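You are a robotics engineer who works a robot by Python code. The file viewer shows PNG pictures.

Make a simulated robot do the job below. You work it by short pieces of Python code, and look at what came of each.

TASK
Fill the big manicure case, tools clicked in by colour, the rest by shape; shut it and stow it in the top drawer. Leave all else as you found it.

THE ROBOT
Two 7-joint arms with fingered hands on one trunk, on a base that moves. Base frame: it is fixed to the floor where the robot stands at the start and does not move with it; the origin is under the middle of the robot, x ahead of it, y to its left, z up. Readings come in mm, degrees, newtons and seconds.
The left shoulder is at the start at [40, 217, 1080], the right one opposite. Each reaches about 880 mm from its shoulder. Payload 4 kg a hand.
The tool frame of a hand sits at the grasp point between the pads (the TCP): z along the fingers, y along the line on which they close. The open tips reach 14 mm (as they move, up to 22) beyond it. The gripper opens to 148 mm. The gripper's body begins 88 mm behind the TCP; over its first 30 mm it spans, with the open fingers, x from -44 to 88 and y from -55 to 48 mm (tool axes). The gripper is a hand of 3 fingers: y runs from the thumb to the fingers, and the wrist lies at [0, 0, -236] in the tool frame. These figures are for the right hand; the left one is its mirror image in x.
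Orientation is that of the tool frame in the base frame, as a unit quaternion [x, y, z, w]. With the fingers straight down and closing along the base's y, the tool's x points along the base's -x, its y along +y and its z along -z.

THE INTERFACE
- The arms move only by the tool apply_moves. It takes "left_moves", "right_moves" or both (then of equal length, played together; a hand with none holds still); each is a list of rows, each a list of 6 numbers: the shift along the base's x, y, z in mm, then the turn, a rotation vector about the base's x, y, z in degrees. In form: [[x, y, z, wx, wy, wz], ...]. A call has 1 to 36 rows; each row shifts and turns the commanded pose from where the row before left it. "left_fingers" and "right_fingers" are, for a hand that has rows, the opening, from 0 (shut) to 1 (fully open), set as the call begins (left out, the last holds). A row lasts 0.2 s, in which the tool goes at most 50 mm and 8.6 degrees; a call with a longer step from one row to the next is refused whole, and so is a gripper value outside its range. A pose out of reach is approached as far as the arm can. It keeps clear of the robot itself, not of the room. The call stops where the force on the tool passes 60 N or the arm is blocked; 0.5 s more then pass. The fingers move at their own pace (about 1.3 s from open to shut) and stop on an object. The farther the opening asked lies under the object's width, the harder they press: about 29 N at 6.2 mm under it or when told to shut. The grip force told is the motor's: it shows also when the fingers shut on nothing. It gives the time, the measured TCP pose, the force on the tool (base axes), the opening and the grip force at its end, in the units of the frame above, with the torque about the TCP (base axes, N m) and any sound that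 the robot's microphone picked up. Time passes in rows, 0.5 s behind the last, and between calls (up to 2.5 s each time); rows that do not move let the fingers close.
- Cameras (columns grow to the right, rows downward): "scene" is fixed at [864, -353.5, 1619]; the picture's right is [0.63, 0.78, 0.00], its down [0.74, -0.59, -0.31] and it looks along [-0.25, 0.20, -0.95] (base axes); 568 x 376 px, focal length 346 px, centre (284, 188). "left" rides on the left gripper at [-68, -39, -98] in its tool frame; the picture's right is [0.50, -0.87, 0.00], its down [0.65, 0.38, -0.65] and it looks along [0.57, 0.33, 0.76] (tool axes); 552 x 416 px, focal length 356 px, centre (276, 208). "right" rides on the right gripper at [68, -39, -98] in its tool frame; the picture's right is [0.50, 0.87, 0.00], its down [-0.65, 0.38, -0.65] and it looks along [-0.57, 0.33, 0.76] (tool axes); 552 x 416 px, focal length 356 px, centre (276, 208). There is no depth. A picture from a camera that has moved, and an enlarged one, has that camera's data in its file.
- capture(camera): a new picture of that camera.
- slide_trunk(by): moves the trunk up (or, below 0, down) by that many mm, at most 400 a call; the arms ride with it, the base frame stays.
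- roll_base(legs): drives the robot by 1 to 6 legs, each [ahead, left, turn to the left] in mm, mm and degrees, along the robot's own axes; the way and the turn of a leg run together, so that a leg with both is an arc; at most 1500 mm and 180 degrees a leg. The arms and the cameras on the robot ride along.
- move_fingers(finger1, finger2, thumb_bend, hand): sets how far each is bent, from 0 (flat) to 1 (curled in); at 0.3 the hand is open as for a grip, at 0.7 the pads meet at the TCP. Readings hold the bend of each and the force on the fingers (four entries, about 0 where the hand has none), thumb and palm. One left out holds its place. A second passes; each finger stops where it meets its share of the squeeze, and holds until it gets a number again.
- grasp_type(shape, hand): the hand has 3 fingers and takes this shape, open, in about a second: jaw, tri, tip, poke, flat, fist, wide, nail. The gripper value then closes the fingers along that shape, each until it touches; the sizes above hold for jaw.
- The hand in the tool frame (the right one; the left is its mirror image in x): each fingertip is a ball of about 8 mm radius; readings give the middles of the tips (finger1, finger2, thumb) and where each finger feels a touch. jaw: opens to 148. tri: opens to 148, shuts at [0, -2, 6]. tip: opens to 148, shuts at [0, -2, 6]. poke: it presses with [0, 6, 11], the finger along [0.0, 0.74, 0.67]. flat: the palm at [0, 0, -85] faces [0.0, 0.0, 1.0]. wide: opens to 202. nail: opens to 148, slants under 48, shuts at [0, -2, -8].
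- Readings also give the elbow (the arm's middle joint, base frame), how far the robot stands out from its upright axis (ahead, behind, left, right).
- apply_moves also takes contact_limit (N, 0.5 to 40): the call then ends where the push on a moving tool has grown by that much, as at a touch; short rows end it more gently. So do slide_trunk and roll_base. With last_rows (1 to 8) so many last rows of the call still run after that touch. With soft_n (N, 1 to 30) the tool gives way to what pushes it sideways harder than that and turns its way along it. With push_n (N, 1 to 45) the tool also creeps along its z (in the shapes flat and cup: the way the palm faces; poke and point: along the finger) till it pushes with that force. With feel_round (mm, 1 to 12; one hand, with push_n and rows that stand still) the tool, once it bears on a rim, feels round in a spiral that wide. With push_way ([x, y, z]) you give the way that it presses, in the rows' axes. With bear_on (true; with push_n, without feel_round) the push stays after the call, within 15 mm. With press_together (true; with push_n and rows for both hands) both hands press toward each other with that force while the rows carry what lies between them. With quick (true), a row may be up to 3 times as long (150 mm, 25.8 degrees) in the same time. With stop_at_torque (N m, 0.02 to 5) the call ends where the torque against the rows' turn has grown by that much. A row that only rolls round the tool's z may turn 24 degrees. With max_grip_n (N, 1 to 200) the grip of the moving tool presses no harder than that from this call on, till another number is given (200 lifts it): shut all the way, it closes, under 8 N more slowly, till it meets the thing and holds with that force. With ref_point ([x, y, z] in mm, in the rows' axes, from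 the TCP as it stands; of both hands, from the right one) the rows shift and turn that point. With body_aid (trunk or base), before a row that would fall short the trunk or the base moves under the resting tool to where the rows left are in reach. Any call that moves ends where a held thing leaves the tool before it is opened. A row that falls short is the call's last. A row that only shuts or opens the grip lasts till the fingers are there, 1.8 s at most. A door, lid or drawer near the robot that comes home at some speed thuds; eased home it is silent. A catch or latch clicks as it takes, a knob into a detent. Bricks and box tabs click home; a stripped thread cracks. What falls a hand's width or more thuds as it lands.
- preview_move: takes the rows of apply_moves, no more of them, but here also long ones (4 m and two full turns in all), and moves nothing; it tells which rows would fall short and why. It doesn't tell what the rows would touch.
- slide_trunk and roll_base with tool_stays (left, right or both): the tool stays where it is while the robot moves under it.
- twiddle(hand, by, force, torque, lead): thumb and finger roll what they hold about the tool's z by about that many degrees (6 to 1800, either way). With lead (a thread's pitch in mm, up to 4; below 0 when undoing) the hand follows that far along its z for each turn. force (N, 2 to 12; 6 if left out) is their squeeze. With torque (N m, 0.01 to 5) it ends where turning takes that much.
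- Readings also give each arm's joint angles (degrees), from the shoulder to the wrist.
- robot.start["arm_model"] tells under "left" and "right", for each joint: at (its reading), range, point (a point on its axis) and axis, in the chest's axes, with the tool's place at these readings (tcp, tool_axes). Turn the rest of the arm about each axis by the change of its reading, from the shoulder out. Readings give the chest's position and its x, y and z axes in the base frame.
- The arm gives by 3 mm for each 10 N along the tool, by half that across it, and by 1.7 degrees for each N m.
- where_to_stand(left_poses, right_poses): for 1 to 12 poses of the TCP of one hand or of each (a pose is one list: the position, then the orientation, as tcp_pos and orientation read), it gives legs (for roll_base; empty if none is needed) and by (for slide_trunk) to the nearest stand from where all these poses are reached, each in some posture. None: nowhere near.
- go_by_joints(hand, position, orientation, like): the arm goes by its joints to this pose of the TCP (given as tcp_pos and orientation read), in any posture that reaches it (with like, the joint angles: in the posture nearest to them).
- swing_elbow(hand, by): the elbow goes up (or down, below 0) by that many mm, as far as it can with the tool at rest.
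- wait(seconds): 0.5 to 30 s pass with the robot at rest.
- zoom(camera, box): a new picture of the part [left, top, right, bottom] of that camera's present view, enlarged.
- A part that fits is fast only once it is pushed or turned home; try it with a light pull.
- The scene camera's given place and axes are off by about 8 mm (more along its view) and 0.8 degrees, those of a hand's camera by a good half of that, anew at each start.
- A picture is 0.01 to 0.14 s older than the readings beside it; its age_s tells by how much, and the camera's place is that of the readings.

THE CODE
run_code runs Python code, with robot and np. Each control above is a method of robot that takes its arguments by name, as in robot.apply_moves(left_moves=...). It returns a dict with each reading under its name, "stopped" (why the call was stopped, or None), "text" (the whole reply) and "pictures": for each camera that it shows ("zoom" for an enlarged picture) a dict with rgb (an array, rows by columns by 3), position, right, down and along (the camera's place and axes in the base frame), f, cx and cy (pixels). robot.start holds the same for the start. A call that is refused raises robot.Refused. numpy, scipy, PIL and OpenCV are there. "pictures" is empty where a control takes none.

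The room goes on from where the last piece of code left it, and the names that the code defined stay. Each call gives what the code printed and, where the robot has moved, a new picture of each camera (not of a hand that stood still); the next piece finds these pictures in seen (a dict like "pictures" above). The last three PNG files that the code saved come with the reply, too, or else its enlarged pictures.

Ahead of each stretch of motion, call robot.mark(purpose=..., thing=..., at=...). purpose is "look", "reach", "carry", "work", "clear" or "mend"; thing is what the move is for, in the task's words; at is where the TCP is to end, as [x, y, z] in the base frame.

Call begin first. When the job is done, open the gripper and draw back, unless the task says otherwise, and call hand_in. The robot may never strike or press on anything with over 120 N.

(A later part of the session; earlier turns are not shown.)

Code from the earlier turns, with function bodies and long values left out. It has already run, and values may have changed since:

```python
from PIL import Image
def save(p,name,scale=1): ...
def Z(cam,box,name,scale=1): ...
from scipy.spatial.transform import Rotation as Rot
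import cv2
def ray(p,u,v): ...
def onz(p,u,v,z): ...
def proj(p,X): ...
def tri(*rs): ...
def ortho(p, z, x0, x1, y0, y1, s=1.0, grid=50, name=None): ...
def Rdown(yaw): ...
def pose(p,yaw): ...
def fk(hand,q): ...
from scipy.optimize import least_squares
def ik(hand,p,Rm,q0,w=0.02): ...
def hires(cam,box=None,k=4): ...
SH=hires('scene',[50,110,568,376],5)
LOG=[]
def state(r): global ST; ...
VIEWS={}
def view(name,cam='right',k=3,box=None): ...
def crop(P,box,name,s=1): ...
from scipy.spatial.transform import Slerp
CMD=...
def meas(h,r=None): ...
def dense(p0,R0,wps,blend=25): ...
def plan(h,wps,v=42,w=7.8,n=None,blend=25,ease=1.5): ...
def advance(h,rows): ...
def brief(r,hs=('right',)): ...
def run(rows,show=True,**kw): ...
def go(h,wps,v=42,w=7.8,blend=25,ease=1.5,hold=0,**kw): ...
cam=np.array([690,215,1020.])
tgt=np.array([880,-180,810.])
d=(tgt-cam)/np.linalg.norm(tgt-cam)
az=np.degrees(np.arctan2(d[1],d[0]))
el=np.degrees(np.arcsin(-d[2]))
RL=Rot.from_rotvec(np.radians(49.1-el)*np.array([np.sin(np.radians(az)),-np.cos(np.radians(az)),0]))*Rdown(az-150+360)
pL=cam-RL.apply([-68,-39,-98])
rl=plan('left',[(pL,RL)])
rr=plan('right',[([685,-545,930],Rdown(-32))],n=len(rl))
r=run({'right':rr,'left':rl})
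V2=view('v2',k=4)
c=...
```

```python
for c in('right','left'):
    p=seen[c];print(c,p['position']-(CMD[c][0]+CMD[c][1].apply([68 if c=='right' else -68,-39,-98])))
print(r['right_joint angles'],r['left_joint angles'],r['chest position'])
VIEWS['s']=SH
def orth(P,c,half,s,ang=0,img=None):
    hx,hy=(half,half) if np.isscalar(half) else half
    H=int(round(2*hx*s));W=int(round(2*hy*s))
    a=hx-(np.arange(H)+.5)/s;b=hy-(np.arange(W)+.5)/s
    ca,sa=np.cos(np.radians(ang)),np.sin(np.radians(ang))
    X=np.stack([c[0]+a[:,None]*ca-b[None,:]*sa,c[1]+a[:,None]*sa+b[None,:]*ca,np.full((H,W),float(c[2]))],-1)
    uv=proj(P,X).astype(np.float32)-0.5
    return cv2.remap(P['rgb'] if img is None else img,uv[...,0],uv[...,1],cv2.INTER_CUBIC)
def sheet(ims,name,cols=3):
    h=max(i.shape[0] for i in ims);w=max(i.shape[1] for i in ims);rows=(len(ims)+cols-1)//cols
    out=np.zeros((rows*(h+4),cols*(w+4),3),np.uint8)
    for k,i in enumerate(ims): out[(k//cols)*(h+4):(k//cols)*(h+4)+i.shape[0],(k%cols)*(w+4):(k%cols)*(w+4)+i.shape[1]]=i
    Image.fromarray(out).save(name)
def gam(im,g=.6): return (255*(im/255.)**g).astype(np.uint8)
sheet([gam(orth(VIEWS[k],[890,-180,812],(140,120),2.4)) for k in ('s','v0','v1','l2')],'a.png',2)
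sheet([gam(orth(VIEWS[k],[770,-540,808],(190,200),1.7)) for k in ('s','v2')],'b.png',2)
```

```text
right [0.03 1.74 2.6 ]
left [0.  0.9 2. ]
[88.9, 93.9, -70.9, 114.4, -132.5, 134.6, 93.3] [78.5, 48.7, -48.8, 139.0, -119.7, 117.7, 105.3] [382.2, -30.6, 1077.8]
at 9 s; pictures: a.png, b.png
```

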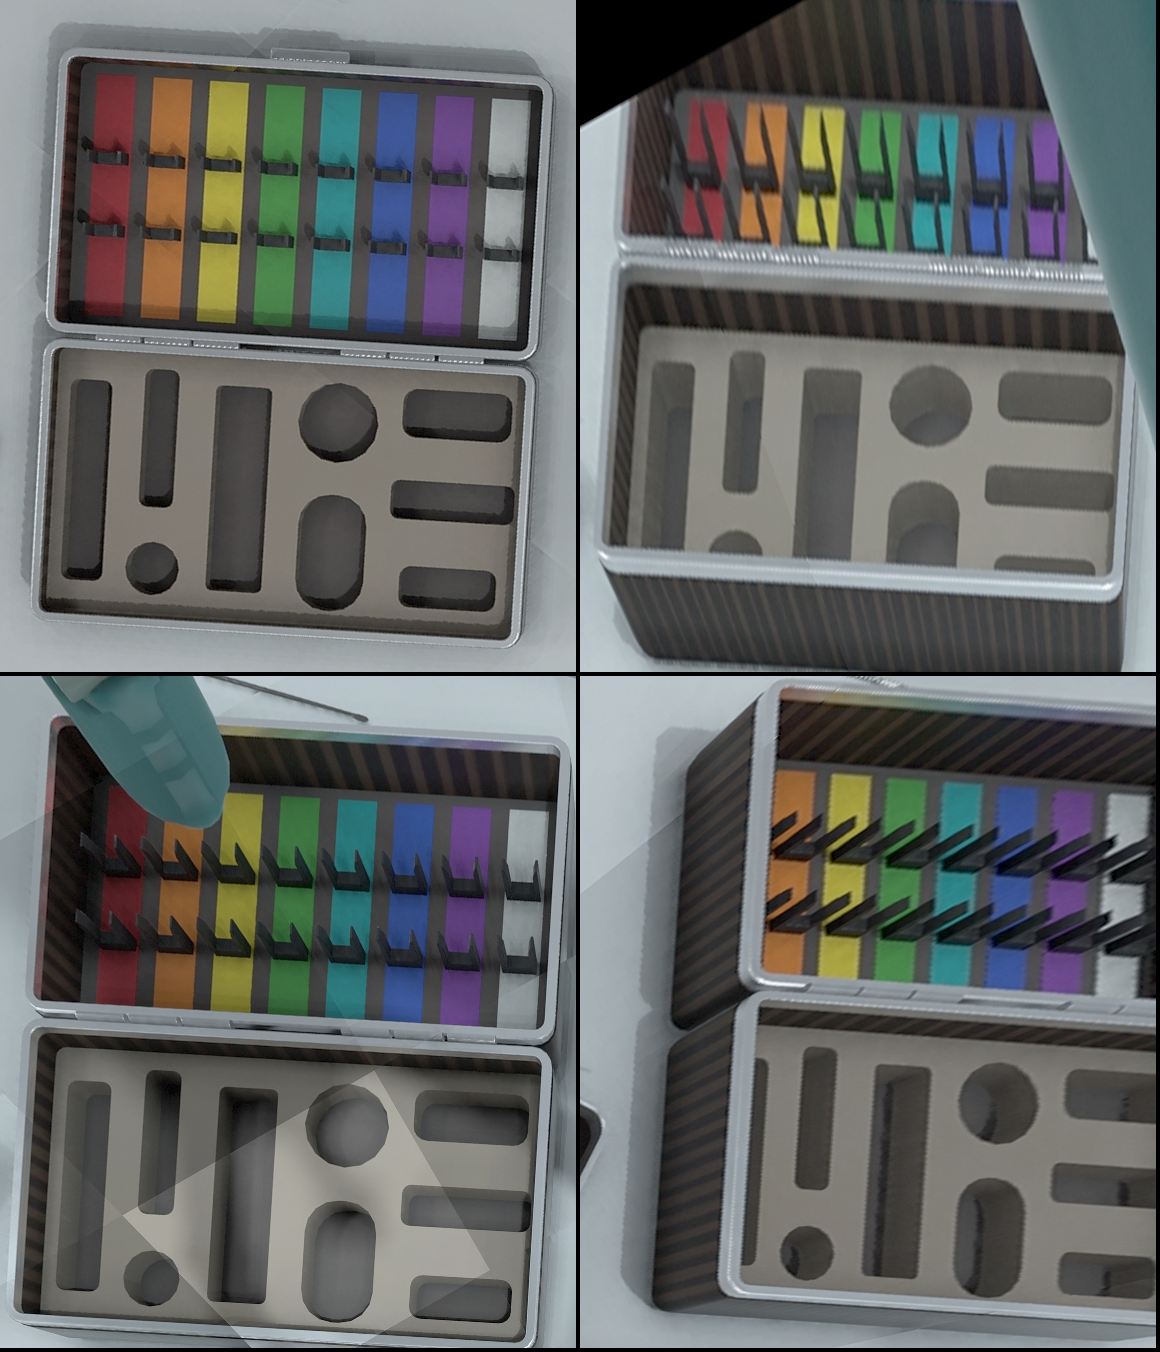

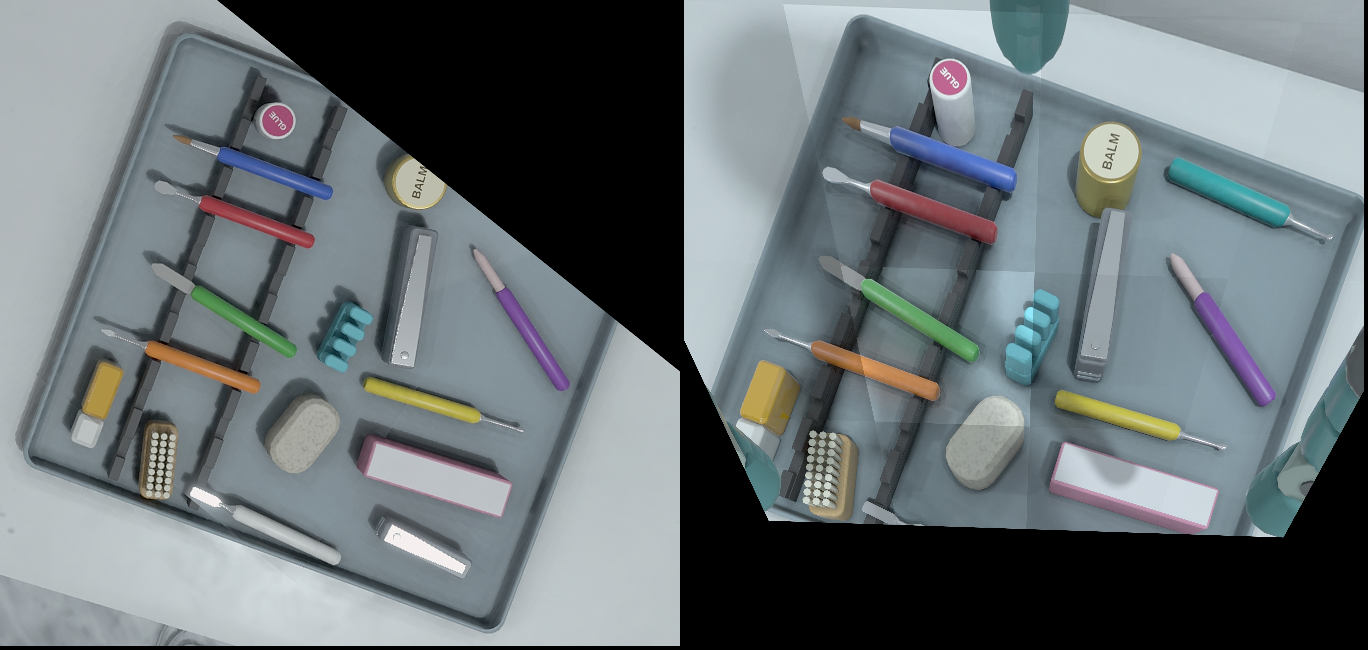

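```python
def hires(cam,box=None,k=4):
    base=robot.capture(camera=cam)['pictures'][cam]
    H,W=base['rgb'].shape[:2]
    if box is None: box=[0,0,W,H]
    tw,th=W/k,H/k
    OW,OH=int((box[2]-box[0])*k),int((box[3]-box[1])*k)
    out=np.zeros((OH,OW,3),np.uint8)
    P=dict(base);P['f']=base['f']*k;P['cx']=(base['cx']-box[0])*k;P['cy']=(base['cy']-box[1])*k
    big=cv2.warpAffine(np.ascontiguousarray(base['rgb']).astype(np.uint8),np.array([[k,0,-box[0]*k+.5*k-.5],[0,k,-box[1]*k+.5*k-.5]],float),(OW,OH),flags=cv2.INTER_LINEAR,borderMode=cv2.BORDER_REPLICATE)
    for y in np.arange(box[1],box[3]-1e-6,th):
        for x in np.arange(box[0],box[2]-1e-6,tw):
            x_=min(x,W-tw);y_=min(y,H-th)
            z=robot.zoom(camera=cam,box=[float(x_),float(y_),float(x_+tw),float(y_+th)])['pictures']['zoom']
            s=P['f']/z['f']
            M=np.array([[s,0,P['cx']-s*z['cx']+0.5*s-0.5],[0,s,P['cy']-s*z['cy']+0.5*s-0.5]])
            w=cv2.warpAffine(np.ascontiguousarray(z['rgb']).astype(np.uint8),M,(OW,OH),flags=cv2.INTER_LINEAR,borderMode=cv2.BORDER_REPLICATE)
            m=cv2.warpAffine(np.ones(z['rgb'].shape[:2],np.uint8),M,(OW,OH),flags=cv2.INTER_NEAREST)>0
            if m.sum()==0: continue
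            g=np.median((big[m].astype(float)+1)/(w[m].astype(float)+1),0)
            out[m]=np.clip(w[m]*g,0,255)
    P['rgb']=out
    return P
V2=view('v2',k=4);VL2=view('l2','left',k=3)
def gridim(im,c,half,s,step=10,ang=0,lab=True):
    hx,hy=(half,half) if np.isscalar(half) else half
    im=np.ascontiguousarray(im);ov=im.copy();H,W=im.shape[:2]
    ox,oy=(c[0],c[1]) if ang==0 else (0,0)
    xs=np.arange(np.ceil((ox-hx)/step)*step,ox+hx,step);ys=np.arange(np.ceil((oy-hy)/step)*step,oy+hy,step)
    for x in xs: r=int(round((ox+hx-x)*s-.5));cv2.line(ov,(0,r),(W,r),(255,255,0),1)
    for y in ys: q=int(round((oy+hy-y)*s-.5));cv2.line(ov,(q,0),(q,H),(255,255,0),1)
    im=cv2.addWeighted(im,.75,ov,.25,0)
    if lab:
        for x in xs: cv2.putText(im,'%g'%x,(2,int((ox+hx-x)*s)-2),0,.38,(255,255,0),1)
        for y in ys: cv2.putText(im,'%g'%y,(int((oy+hy-y)*s)+2,11),0,.38,(255,255,0),1)
    return im
feat={'glue':[889,-503,822],'balm':[853,-587,822],'rivet':[751,-578,818],'bufA':[703,-560,822],'bufB':[676,-640,822],'brist':[703,-431,822],'purtip':[814,-618,806],'yeltip':[707,-647,806],'bluetip':[880,-442,812],'ortip':[766,-400,812],'pum':[704,-519,820],'toe':[775,-552,820]}
ims=[]
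for n,c in feat.items():
    for k in('s','v2'):
        im=np.ascontiguousarray(gam(orth(VIEWS[k],c,15,8),.7));cv2.drawMarker(im,(120,120),(255,255,0),0,8,1);cv2.putText(im,n,(2,12),0,.45,(255,255,0),1);ims.append(im)
sheet(ims,'a.png',6)
```

```text
at 9 s; pictures: a.png
```

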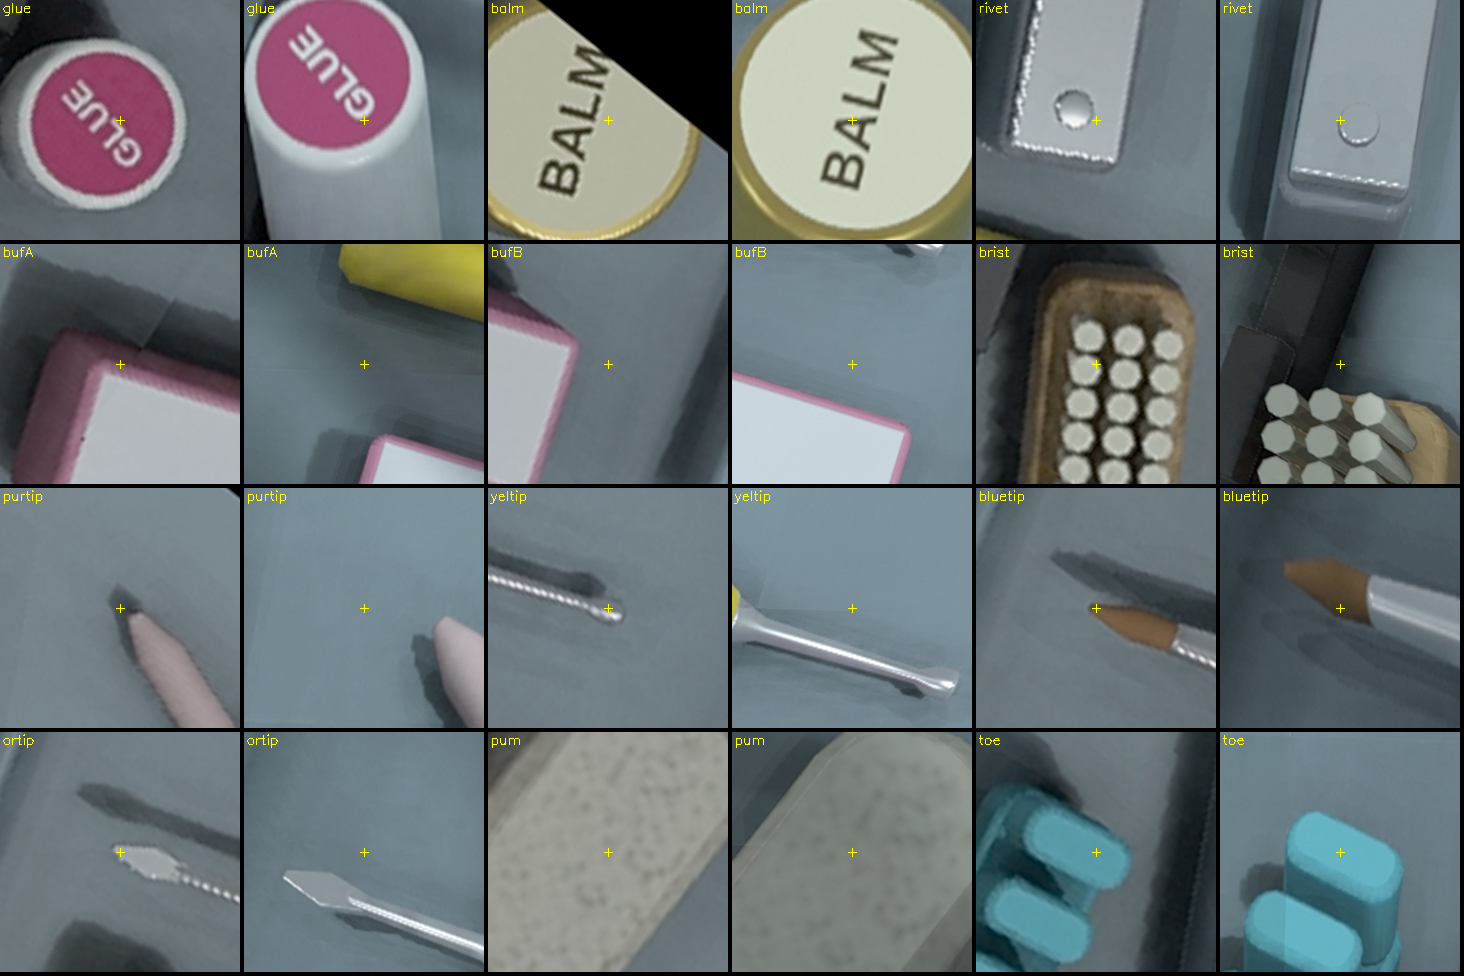

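```python
from scipy.ndimage import map_coordinates,gaussian_filter1d
OBS=[]  # (point name, view, uv)
def addobs(n,k,X): OBS.append((n,k,proj(VIEWS[k],X)))
picks={'glue':((102,124),(333,73)),'balm':((574,196),(858,190)),'rivet':((1074,108),(1359,123)),'bufA':((104,375),(385,442)),'bufB':((571,348),(904,433)),'brist':((1128,340),(1325,405)),'purtip':((135,614),(443,619)),'yeltip':((623,614),(958,684)),'bluetip':((1091,607),(1286,567)),'ortip':((113,849),(284,877)),'toe':((1078,848),(1343,848))}
for n,pp in picks.items():
    c=feat[n]
    for k,(u,v) in zip(('s','v2'),pp): addobs(n,k,[c[0]+15-(v%244)/8,c[1]+15-(u%244)/8,c[2]])
cp={'s':dict(pb=(338,422),pg=(152,568),pf=(217,387),gl=(267,85),br=(418,95)),'v0':dict(pb=(930,405),pf=(803,369),gl=(861,110),br=(1016,121)),'v1':dict(pb=(346,1125),pg=(151,1279),pf=(220,1087),gl=(281,796),br=(435,805)),'l2':dict(pb=(998,1103),pg=(807,1253),pf=(877,1064),gl=(888,779),br=(1039,789))}
for k,dd in cp.items():
    for n,(u,v) in dd.items(): addobs(n,k,[1030-(v%676)/2.4,-60-(u%580)/2.4,812])
def camR(P): return np.stack([P['right'],P['down'],P['along']],1)
def corr(P,mount,noise=np.zeros(6)):
    U,_,Vt=np.linalg.svd(camR(P));Rc=U@Vt
    pos=P['position']+Rc@mount[:3]+noise[:3]
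    Rc=Rot.from_rotvec(np.radians(noise[3:])).as_matrix()@Rc@Rot.from_rotvec(np.radians(mount[3:])).as_matrix()
    Q=dict(P);Q['position']=pos;Q['right'],Q['down'],Q['along']=Rc.T;return Q
def camof(k): return 's' if k=='s' else ('l' if k[0]=='l' else 'r')
vs=['s','v0','v1','v2','l2'];pts=sorted({o[0] for o in OBS})
X0={n:tri(*[ray(VIEWS[k],*uv) for m,k,uv in OBS if m==n])[0] for n in pts}
def unpack(x):
    M={c:x[6*i:6*i+6] for i,c in enumerate('srl')};N={k:x[18+6*i:24+6*i] for i,k in enumerate(vs)}
    o=18+6*len(vs);return M,N,{n:x[o+3*i:o+3*i+3] for i,n in enumerate(pts)}
def res(x):
    M,N,X=unpack(x);C={k:corr(VIEWS[k],M[camof(k)],N[k]) for k in vs};out=[]
    for n,k,uv in OBS:
        dist=np.linalg.norm(X[n]-C[k]['position']);out+=list((proj(C[k],X[n])-uv)*dist/C[k]['f']/.35)
    out+=list(M['s']/[6,6,10,.6,.6,.6])+list(M['r']/[3,3,4,.35,.35,.35])+list(M['l']/[3,3,4,.35,.35,.35])
    for k in vs: out+=list(N[k]/[.7,.7,.7,.12,.12,.12])
    return np.array(out)
sol=least_squares(res,np.r_[np.zeros(18+6*len(vs)),np.concatenate([X0[n] for n in pts])])
M,N,X=unpack(sol.x);print(sol.cost,M,N);print(X)
CV={k:corr(VIEWS[k],M[camof(k)],N[k]) for k in vs}
```

```text
10.157206734979654 {'s': array([-4.92,  2.13, -5.01,  0.52, -0.67,  0.27]), 'r': array([-3.84,  1.86,  4.58, -0.23, -0.15,  0.1 ]), 'l': array([-1.82, -1.09, -5.95, -0.1 ,  0.  , -0.07])} {'s': array([-0.01, -0.07,  0.01, -0.01,  0.03, -0.  ]), 'v0': array([ 0.3 ,  0.04, -0.07,  0.01, -0.  ,  0.03]), 'v1': array([-0.01, -0.01, -0.04,  0.  , -0.01,  0.02]), 'v2': array([-0.11, -0.09,  0.07, -0.01, -0.01, -0.06]), 'l2': array([-0.17,  0.13,  0.03, -0.01,  0.  ,  0.  ])}
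{'balm': array([ 830.91, -589.48,  836.74]), 'bluetip': array([ 867.04, -449.5 ,  829.21]), 'br': array([ 977.29, -244.5 ,  815.77]), 'brist': array([ 695.22, -443.47,  838.34]), 'bufA': array([ 690.59, -565.23,  838.23]), 'bufB': array([ 666.83, -642.12,  837.67]), 'gl': array([ 981.28, -181.44,  815.91]), 'glue': array([ 875.4 , -508.02,  838.66]), 'ortip': array([ 754.92, -407.93,  829.18]), 'pb': array([ 841.54, -211.83,  823.31]), 'pf': array([ 856.26, -161.92,  823.53]), 'pg': array([ 781.18, -134.75,  823.26]), 'purtip': array([ 800.82, -625.95,  822.69]), 'rivet': array([ 741.38, -581.28,  837.15]), 'toe': array([ 764.1 , -556.13,  838.81]), 'yeltip': array([ 694.75, -655.25,  822.37])}
at 9 s; pictures: none, as the robot has not moved
```

```python
robot.mark(purpose='reach',thing='pumice stone',at=[694,-526,880])
r=state(robot.grasp_type(shape='nail',hand='right'));print(r['right_fingertips'],r['right_bend'],r['right_finger_gap'])
r=go('right',[([694,-526,880],Rdown(-30))],v=20,hold=2,right_fingers=42/148)
print(r['right_fingertips'],r['right_bend'])
V3=view('v3',k=4)
crop(V3,[0,0,2208,1664],'a.png',.65)
S3=hires('scene',[120,240,220,330],6);save(S3,'b.png',1.5)
```

```text
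[[70.9, 41.2, 6.4], [-70.5, 41.8, 6.6], [0.3, -82.3, 6.0]] [0.3, 0.3, 0.3] 148.1
right t 12.3 tcp [ 693.7 -524.9  881.4] err [-0.3  1.1  1.4] rot [ 0.03  0.11 -0.13] F [-0.5, 0.6, 0.6] [0.14, 0.02, -0.19] gap 47.8 grip 0.0 stopped None
  >> right joints allow a turn about the tool's z of: [60.0, -270.0]
[[23.7, 13.7, -8.5], [-23.0, 13.0, -9.1], [0.2, -29.2, -6.3]] [0.65, 0.64, 0.49]
at 12 s; pictures: scene, right, a.png, b.png
```

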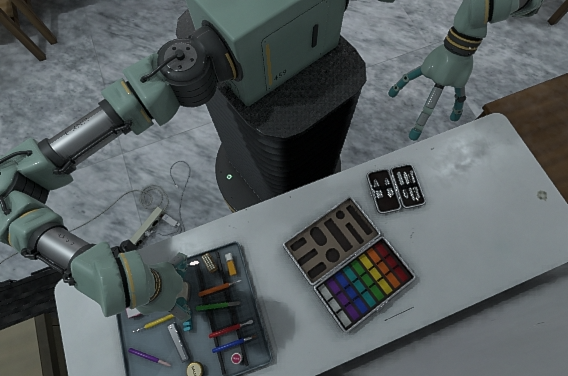

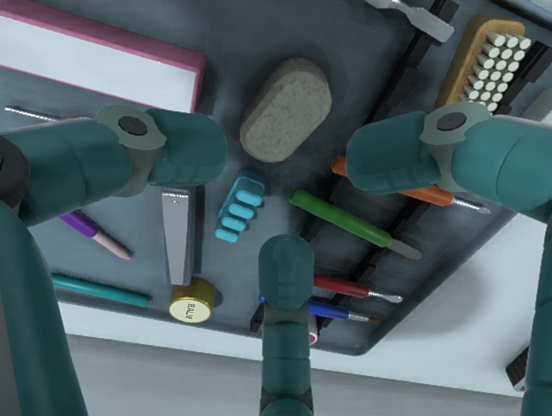

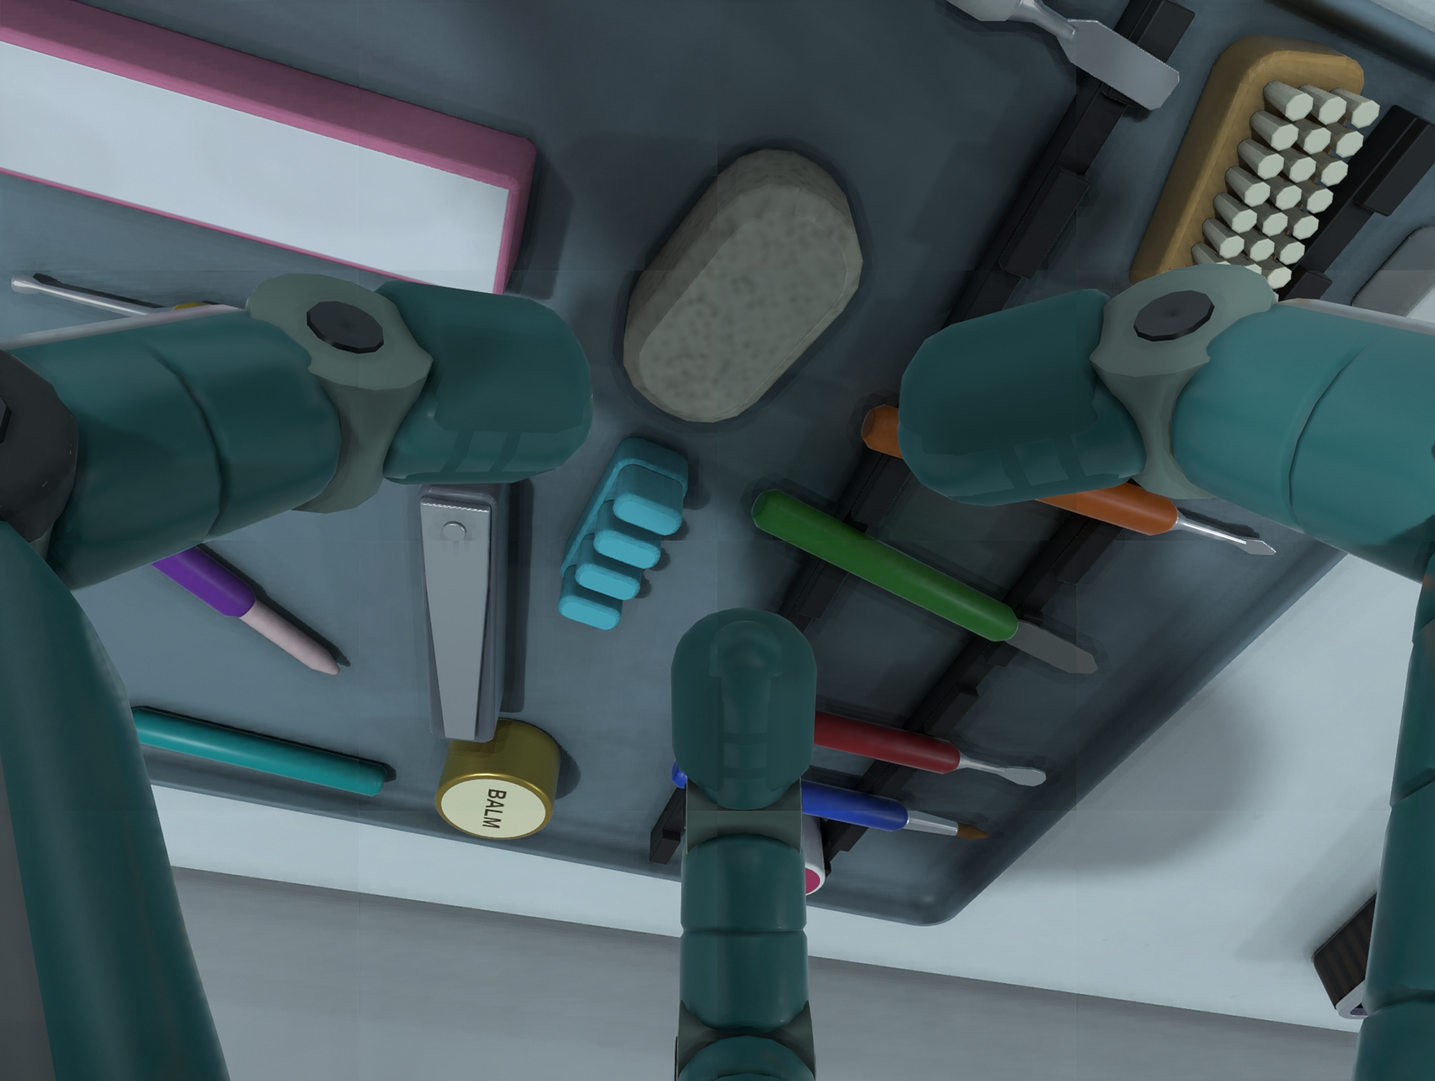

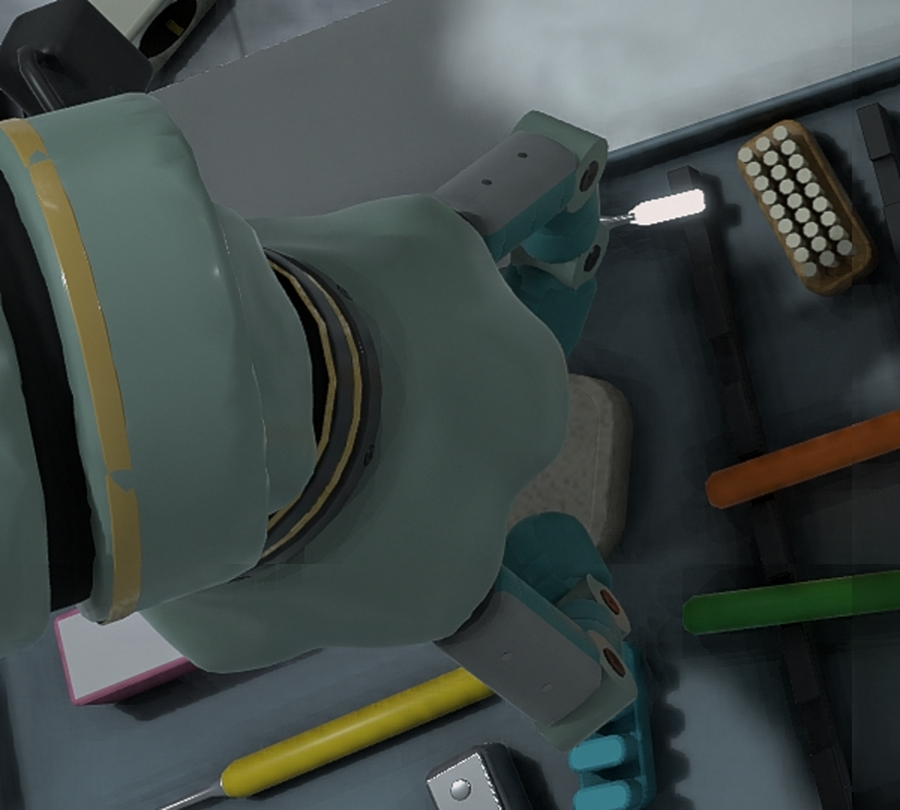

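```python
def match(Pa,Pb,c,half=5,search=6,s=8):
    A=orth(Pa,c,half,s).astype(np.float32);B=orth(Pb,c,half+search,s).astype(np.float32)
    f=lambda I:cv2.GaussianBlur(np.log(I+10),(0,0),1.2)-cv2.GaussianBlur(np.log(I+10),(0,0),10)
    m=cv2.matchTemplate(f(B),f(A),cv2.TM_CCOEFF_NORMED);_,mx,_,(u,v)=cv2.minMaxLoc(m)
    return np.array([c[0]-(v/s-search),c[1]-(u/s-search),c[2]]),mx
C3=corr(VIEWS['v3'],M['r']);CV['v2']=corr(VIEWS['v2'],M['r'],N['v2'])
X['pum']=np.array([694,-526,837.]);X['bufC']=np.array([670.5,-559.5,838.]);X['balmT']=np.array([841,-590,837.]);X['toe2']=np.array([735,-541,838.5]);X['br2']=np.array([665,-442,838.3]);X['redtip']=np.array([838,-444,829.]);X['grtip']=np.array([790,-440,829.]);X['whtip']=np.array([660,-465,829.])
new={}
for n in('balmT','rivet','bufC','pum','toe','toe2','br2','ortip','purtip','yeltip','bluetip','redtip','grtip'):
    Y,mx=match(CV['v2'],C3,X[n],5 if n!='balmT' else 9,4);Ys,ms=match(CV['v2'],CV['s'],X[n],5,4);print(n,Y-X[n],round(mx,2),Ys-X[n],round(ms,2));new[n]=(Y,mx,Ys,ms)
def tipsover(P,Q,name,sc=.6):
    im=P['rgb'].copy();R=Rot.from_quat(P['quat']);Rc=camR(P);tcp=P['position']-R.apply([68,-39,-98])
    for t in P['tips']:
        c=tcp+R.apply(t);d=c-Q['position'];d/=np.linalg.norm(d);e1=np.cross(d,[0,0,1]);e1/=np.linalg.norm(e1);e2=np.cross(d,e1)
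        th=np.linspace(0,6.283,60)[:,None];uv=proj(Q,c+8*(np.cos(th)*e1+np.sin(th)*e2))
        cv2.polylines(im,[uv.astype(np.int32)],True,(255,255,0),2)
    return cv2.resize(gam(im,.8),None,fx=sc,fy=sc,interpolation=cv2.INTER_AREA)
sheet([tipsover(V3,C3,'')[200:800],tipsover(V2,CV['v2'],'')[0:900]],'a.png',1)
```

```text
balmT [ 0.12 -0.25  0.  ] 0.97 [ 0.38 -0.12  0.  ] 0.96
rivet [ 0.12 -0.38  0.  ] 0.86 [-0.12 -0.25  0.  ] 0.37
bufC [-1.12  1.62  0.  ] 0.75 [0.5  0.12 0.  ] 0.47
pum [ 0.12 -0.5   0.  ] 0.95 [-1.   -0.38  0.  ] 0.96
toe [ 0.   -0.12  0.  ] 0.86 [1.25 0.88 0.  ] 0.62
toe2 [ 0.12 -0.12  0.  ] 0.83 [1.12 1.   0.  ] 0.73
br2 [ 0.   -0.38  0.  ] 0.96 [ 4.   -0.38  0.  ] 0.75
ortip [ 0.   -0.25  0.  ] 0.92 [-0.25 -0.38  0.  ] 0.65
purtip [-4.  -0.5  0. ] 0.46 [-0.25 -0.38  0.  ] 0.45
yeltip [1.62 4.   0.  ] 0.44 [ 0.   -0.25  0.  ] 0.58
bluetip [0. 0. 0.] 0.79 [-0.5  -1.62  0.  ] 0.36
redtip [ 0.   -0.25  0.  ] 0.88 [-0.5  -0.25  0.  ] 0.82
grtip [ 0.25 -0.25  0.  ] 0.9 [-0.88 -0.75  0.  ] 0.72
at 12 s; pictures: a.png
```

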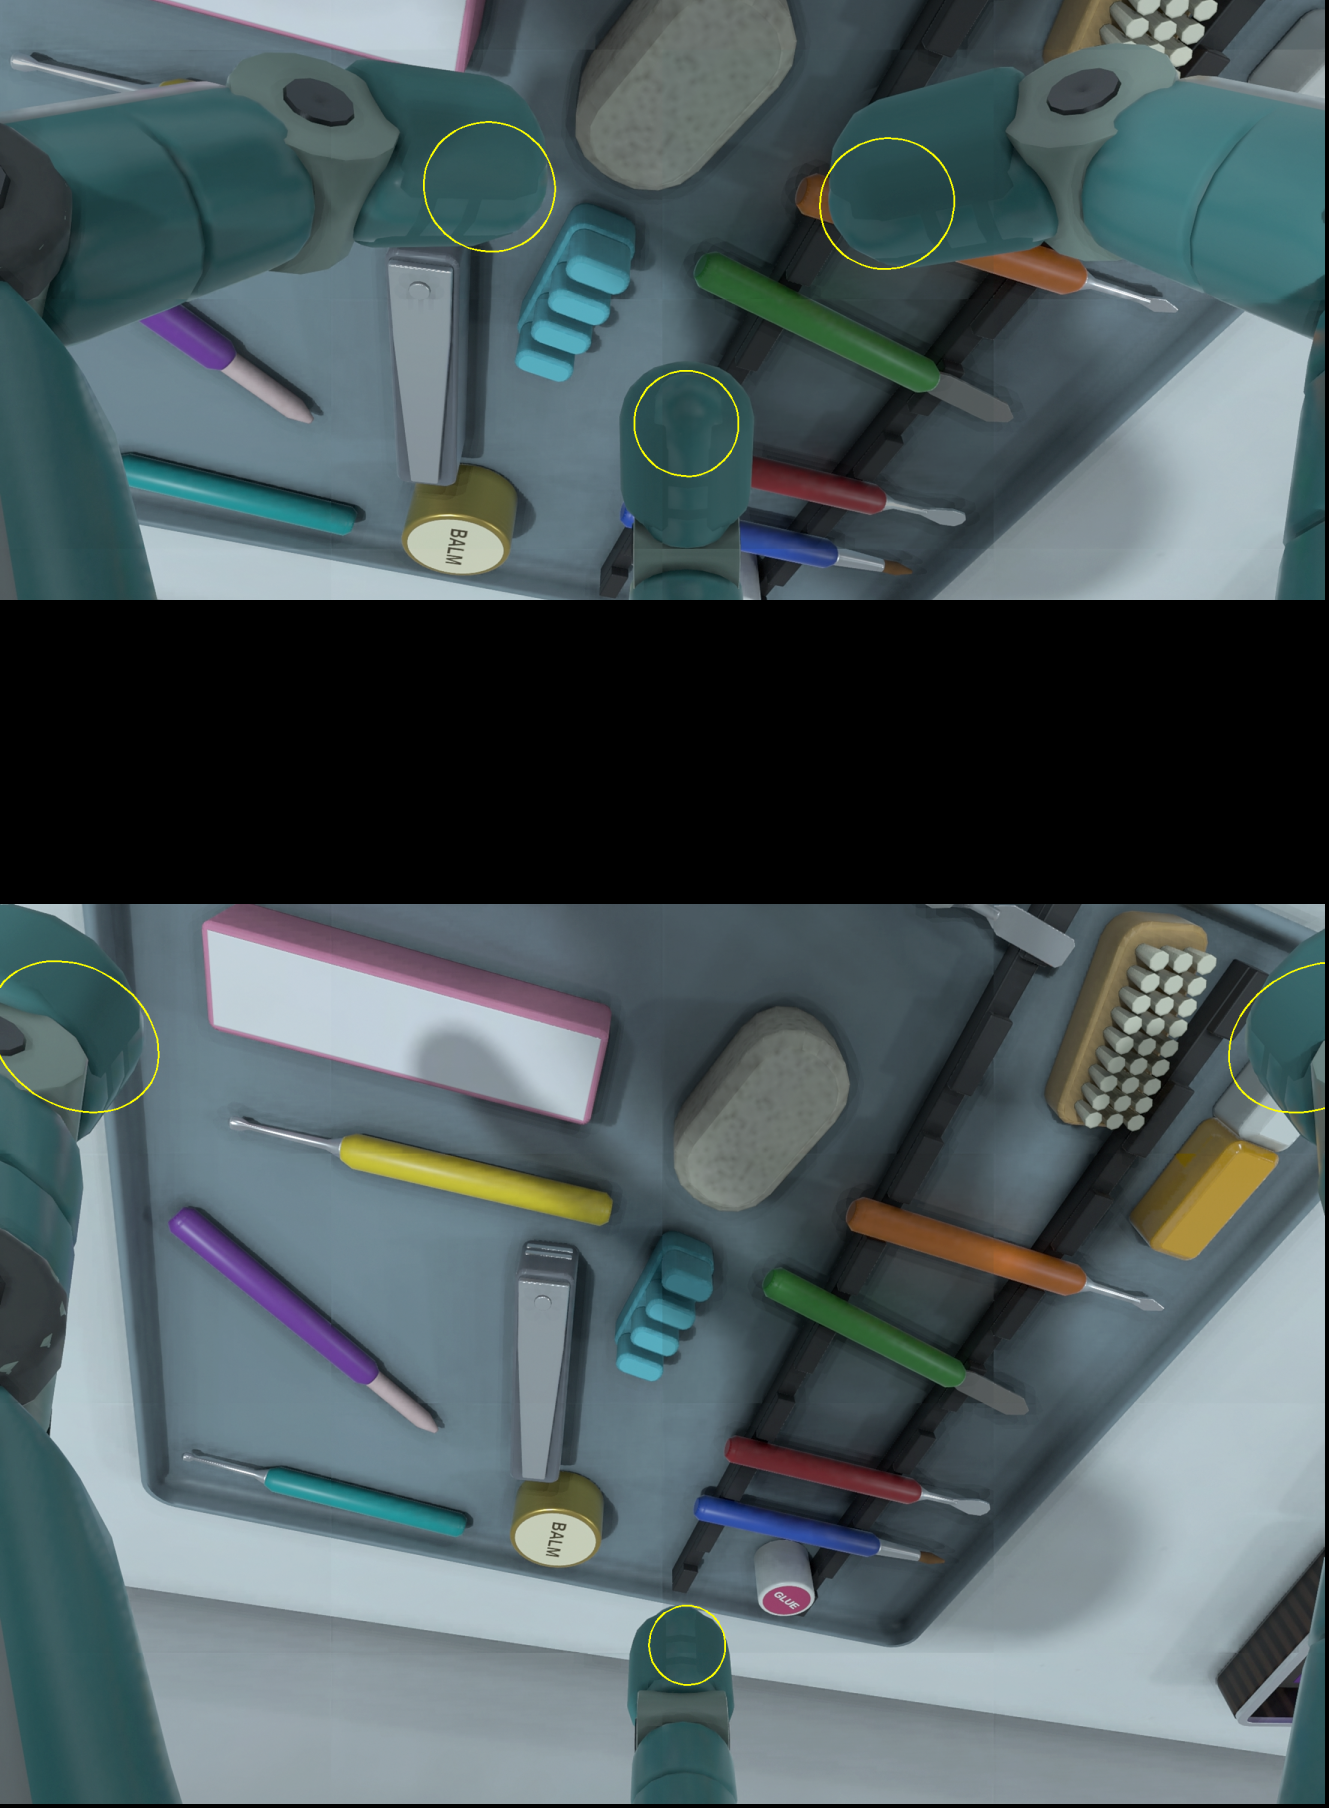

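```python
def rr_pts(ca,cb,ha,hb,r,step=2.0):
    r=min(r,ha,hb);P=[];Nn=[]
    for sg in(1,-1):
        n=int(2*(hb-r)/step)
        for t in (np.arange(n)+.5)/max(n,1)*2-1: P.append((sg*ha,t*(hb-r)));Nn.append((sg,0))
        n=int(2*(ha-r)/step)
        for t in (np.arange(n)+.5)/max(n,1)*2-1: P.append((t*(ha-r),sg*hb));Nn.append((0,sg))
    n=max(1,int(r*1.57/step))
    for k,(sa,sb) in enumerate(((1,1),(-1,1),(-1,-1),(1,-1))):
        for t in (np.arange(n)+.5)/n*np.pi/2:
            P.append((sa*(ha-r+r*np.cos(t)),sb*(hb-r+r*np.sin(t))));Nn.append((sa*np.cos(t),sb*np.sin(t)))
    return np.array(P)+[ca,cb],np.array(Nn,float)
def rr_sdf(p,ca,cb,ha,hb,r):
    r=min(r,ha,hb);q=np.abs(p-[ca,cb])-[ha-r,hb-r]
    return np.linalg.norm(np.maximum(q,0),axis=1)+np.minimum(q.max(1),0)-r
def Rz2(a): a=np.radians(a);return np.array([[np.cos(a),-np.sin(a)],[np.sin(a),np.cos(a)]])
def c2w(CP,ab,z):
    ab=np.atleast_2d(ab);return np.c_[ab@Rz2(CP[2]).T+CP[:2],np.full(len(ab),z)+CP[3]]
def w2c(CP,X): return (np.atleast_2d(X)[:,:2]-CP[:2])@Rz2(CP[2])
def backz(P,uv,z):
    uv=np.atleast_2d(uv);d=P['along']+np.outer((uv[:,0]-P['cx'])/P['f'],P['right'])+np.outer((uv[:,1]-P['cy'])/P['f'],P['down'])
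    return P['position']+d*((z-P['position'][2])/d[:,2])[:,None]
def s818(u,v,z): return backz(CV['s'],proj(SH,[1040-v/4,-50-u/4,818]),z)[0]
CP=np.r_[s818(530,622,840)[:2],-3.1,0.]
zF,zL,zR=823.3,815.8,840
PK={}
for n,(u,v,ha,hb,r_) in dict(bigclip=(193,838,41.5,8.4,3.5),smallclip=(313,770,28.5,7,3.5),glue=(300,985,10.8,10.8,10.8),buffer=(443,854,42.5,11.6,2),balm=(608,744,16.4,16.4,16.4),pumice=(596,959,24,14,13),brush=(805,732,10.2,22.5,6),bottle=(797,876,8,25.6,3),toe=(788,1019,8.6,20,4.5)).items():
    PK[n]=np.r_[w2c(CP,s818(u,v,zF))[0],ha*.99,hb*.99,r_]
a1=w2c(CP,s818(241,169,zL))[0];a2=w2c(CP,s818(895,209,zL))[0];a3=w2c(CP,s818(222,567,zL))[0];print(CP,a1,a2,a3)
LN=np.array([a1[1],(a1[1]-a2[1])/7,a3[0],a1[0],8.0]) # b of red, pitch, a0,a1, half width
COL=['red','orange','yellow','green','teal','blue','purple','white']
def shapes(PK,LN,zF,zL):
    S={n:(v,zF,1) for n,v in PK.items()}
    for i,c in enumerate(COL): S[c]=(np.array([(LN[2]+LN[3])/2,LN[0]-i*LN[1],(LN[3]-LN[2])/2,LN[4],0.]),zL,-1)
    return S
def logim(P):
    if 'lg' not in P: P['lg']=np.log(cv2.GaussianBlur(P['rgb'].max(2).astype(np.float32),(0,0),1.0)+8)
    return P['lg']
def find_edges(P,CP,S,rng=2.0,thr=.2,step=2.0,skip=()):
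    out={};L=logim(P);t=np.arange(-rng,rng+.01,.05)
    for n,(v,z,pol) in S.items():
        if n in skip: continue
        p,nn=rr_pts(*v,step=step)
        if pol<0: k=np.abs(rr_sdf(p+nn*0,*v))<1;k&=~((np.abs(nn[:,1])>.5)&(np.abs(p[:,0]-v[0])>v[2]-1.5));p,nn=p[k],nn[k]
        q=p[:,None]+nn[:,None]*t[None,:,None]
        uv=proj(P,c2w(CP,q.reshape(-1,2),z)).reshape(len(p),len(t),2)
        ok=((uv[...,0]>2)&(uv[...,0]<L.shape[1]-2)&(uv[...,1]>2)&(uv[...,1]<L.shape[0]-2)).all(1)
        I=map_coordinates(L,[uv[...,1]-.5,uv[...,0]-.5],order=1,mode='nearest')
        I=np.exp(I);G=gaussian_filter1d(I,4,axis=1,order=1,mode='nearest')*pol;j=G.argmax(1);ar=np.arange(len(p))
        amp=np.log(I[ar,np.clip(j+12,0,len(t)-1)]/I[ar,np.clip(j-12,0,len(t)-1)])*pol
        ok&=(amp>thr)&(j>2)&(j<len(t)-3)
        if ok.sum(): out[n]=uv[ar,j][ok]
    return out
def edge_res(P,CP,S,E):
    return np.concatenate([rr_sdf(w2c(CP,backz(P,uv,S[n][1]+CP[3])),*S[n][0]) for n,uv in E.items()])
for o in [('balmT','v2'),('rivet','v2'),('pum','v2'),('toe2','v2'),('br2','v2'),('redtip','v2'),('grtip','v2'),('ortip','v2'),('toe','v2')]:
    n=o[0];OBS.append((n+'_m','v2',proj(CV['v2'],X[n])));OBS.append((n+'_m','v3',proj(C3,new[n][0])))
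    if new[n][3]>.8: OBS.append((n+'_m','s',proj(CV['s'],new[n][2])))
    X[n+'_m']=X[n].copy()
OBS=[o for o in OBS if o[0] not in('pb','pg','pf','gl','br')]
vs=['s','v0','v1','v2','v3','l2'];N['v3']=np.zeros(6);pts=sorted({o[0] for o in OBS});cvs=['s','v0','v1','l2']
def pack():
    return np.concatenate([M[c] for c in 'srl']+[N[k] for k in vs]+[X[n] for n in pts]+[CP[:3],[zF,zL],LN]+[PK[n] for n in PK])
def unpack2(x):
    M_,N_,X_=unpack(x);o=18+6*len(vs)+3*len(pts)
    return M_,N_,X_,np.r_[x[o:o+3],0],x[o+3],x[o+4],x[o+5:o+10],{n:x[o+10+5*i:o+15+5*i] for i,n in enumerate(PK)}
def res2(x):
    M_,N_,X_,CP_,zF_,zL_,LN_,PK_=unpack2(x);S=shapes(PK_,LN_,zF_,zL_)
    out=[res(x)]
    for k in cvs:
        e=edge_res(corr(VIEWS[k],M_[camof(k)],N_[k]),CP_,S,EE[k])/{'s':.15,'v1':.15}.get(k,.35)
        out.append(np.sign(e)*np.sqrt(np.log1p(e*e))*.5)
    out.append([(LN_[0]-3.5*LN_[1])*10,((LN_[2]+LN_[3])/2-60)*10])
    out.append([(PK_[n][4]-PK0[n][4])/1. for n in PK_])
    return np.concatenate(out)
PK0={n:v.copy() for n,v in PK.items()}
for it,rng in enumerate((2.5,1.2)):
    CV={k:corr(VIEWS[k],M[camof(k)],N[k]) for k in vs}
    EE={k:find_edges(CV[k],CP,shapes(PK,LN,zF,zL),rng) for k in cvs}
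    sol=least_squares(res2,pack(),max_nfev=25);M,N,X2,CP,zF,zL,LN,PK=unpack2(sol.x);X.update(X2);print(sol.cost)
CV={k:corr(VIEWS[k],M[camof(k)],N[k]) for k in vs}
print(M,N,CP,zF,zL,LN);[print(n,v) for n,v in PK.items()];print(X2)
for k in cvs: e=edge_res(CV[k],CP,shapes(PK,LN,zF,zL),EE[k]);print(k,len(e),np.median(np.abs(e)))
```

```text
[ 871.6  -196.04   -3.1     0.  ] [109.64  83.11] [108.47 -81.26] [ 9.66 83.03]
252.653246878781
182.89997090065293
{'s': array([-1.63,  5.74, -7.67,  0.77, -0.91,  0.27]), 'r': array([-4.45,  2.72,  4.28, -0.14, -0.16,  0.  ]), 'l': array([-1.01, -1.99, -7.09, -0.21, -0.07, -0.29])} {'s': array([ 0.05, -0.07,  0.01, -0.01,  0.05,  0.  ]), 'v0': array([ 0.84,  0.14, -0.29, -0.01,  0.02,  0.06]), 'v1': array([-0.66,  0.08,  0.15,  0.03, -0.02, -0.02]), 'v2': array([-0.02, -0.32,  0.19, -0.04, -0.01, -0.04]), 'v3': array([-0.05, -0.02, -0.05,  0.01,  0.01, -0.01]), 'l2': array([-0.15,  0.2 , -0.  , -0.04,  0.02,  0.01])} [ 871.08 -194.47   -3.5     0.  ] 823.4235467800327 815.6337996819653 [ 82.15  23.47  10.05 109.95   8.03]
bigclip [-58.39  82.96  41.55   8.61   3.83]
smallclip [-39.42  53.98  28.56   7.11   3.78]
glue [-93.35  53.98  10.94  10.94  10.89]
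buffer [-58.4   20.02  42.56  11.61   2.82]
balm [-28.45 -19.45  16.38  16.4   16.4 ]
pumice [-82.39 -19.44  24.02  14.1   12.97]
brush [-22.45 -68.4   10.11  22.58   5.91]
bottle [-58.42 -69.02   8.11  26.22   3.76]
toe [-94.38 -68.37   8.62  20.08   4.81]
{'balm': array([ 831.81, -590.42,  836.84]), 'balmT_m': array([ 842.29, -591.07,  836.83]), 'bluetip': array([ 867.77, -450.07,  829.04]), 'br2_m': array([ 665.32, -442.66,  838.11]), 'brist': array([ 695.49, -444.32,  838.52]), 'bufA': array([ 691.06, -566.38,  838.61]), 'bufB': array([ 667.35, -643.52,  838.18]), 'glue': array([ 876.29, -508.69,  838.57]), 'grtip_m': array([ 789.42, -441.33,  830.17]), 'ortip': array([ 755.29, -408.59,  829.14]), 'ortip_m': array([ 754.96, -408.87,  829.58]), 'pum_m': array([ 693.74, -527.18,  838.76]), 'purtip': array([ 801.61, -627.02,  822.92]), 'redtip_m': array([ 838.18, -444.81,  829.25]), 'rivet': array([ 742.03, -582.39,  837.39]), 'rivet_m': array([ 741.78, -582.32,  837.73]), 'toe': array([ 764.78, -557.13,  838.96]), 'toe2_m': array([ 735.89, -541.92,  838.28]), 'toe_m': array([ 765.37, -557.14,  838.27]), 'yeltip': array([ 695.31, -656.61,  822.9 ])}
s 1413 0.04455168804480358
v0 801 0.10707125168269194
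v1 1312 0.044941557681003275
l2 927 0.15661428511536535
at 12 s; pictures: none, as the robot has not moved
```

```python
def corth(P,ab,z,half,s,step=5,g=.6,CPx=None):
    C=CP if CPx is None else CPx
    c=c2w(C,ab,z)[0];im=gam(orth(P,c,half,s,C[2]),g)
    return gridim(im,[ab[0],ab[1]],half,s,step) if step else im
ims=[corth(CV[k],[0,-92],842,(22,16),10) for k in cvs]+[corth(CV[k],[-105,92],842,(22,16),10) for k in cvs]+[corth(CV[k],[-14,90],zF,(22,16),10) for k in cvs]
sheet(ims,'a.png',4)
def vorth(P,o,e1,e2,h1,h2,s):
    # plane through o, e1 to the right, e2 up
    a=-h1+(np.arange(int(2*h1*s))+.5)/s;b=h2-(np.arange(int(2*h2*s))+.5)/s
    Xp=np.array(o)+a[None,:,None]*np.array(e1)+b[:,None,None]*np.array(e2)
    uv=proj(P,Xp).astype(np.float32)-.5
    return cv2.remap(P['rgb'],uv[...,0],uv[...,1],cv2.INTER_CUBIC)
ea=np.r_[Rz2(CP[2])[:,0],0];eb=np.r_[Rz2(CP[2])[:,1],0]
ims=[]
for k in('v1','v0'):
    o=c2w(CP,[43,LN[0]-4*LN[1]],zL+8)[0]
    ims.append(gridim(gam(vorth(CV[k],o,-eb,[0,0,1],14,14,20),.45),[8,0],14,20,2))
ims.append(corth(CV['s'],[45,LN[0]-6*LN[1]],zL+6,14,20,2,.45))
sheet(ims,'b.png',3)
```

```text
at 12 s; pictures: a.png, b.png
```

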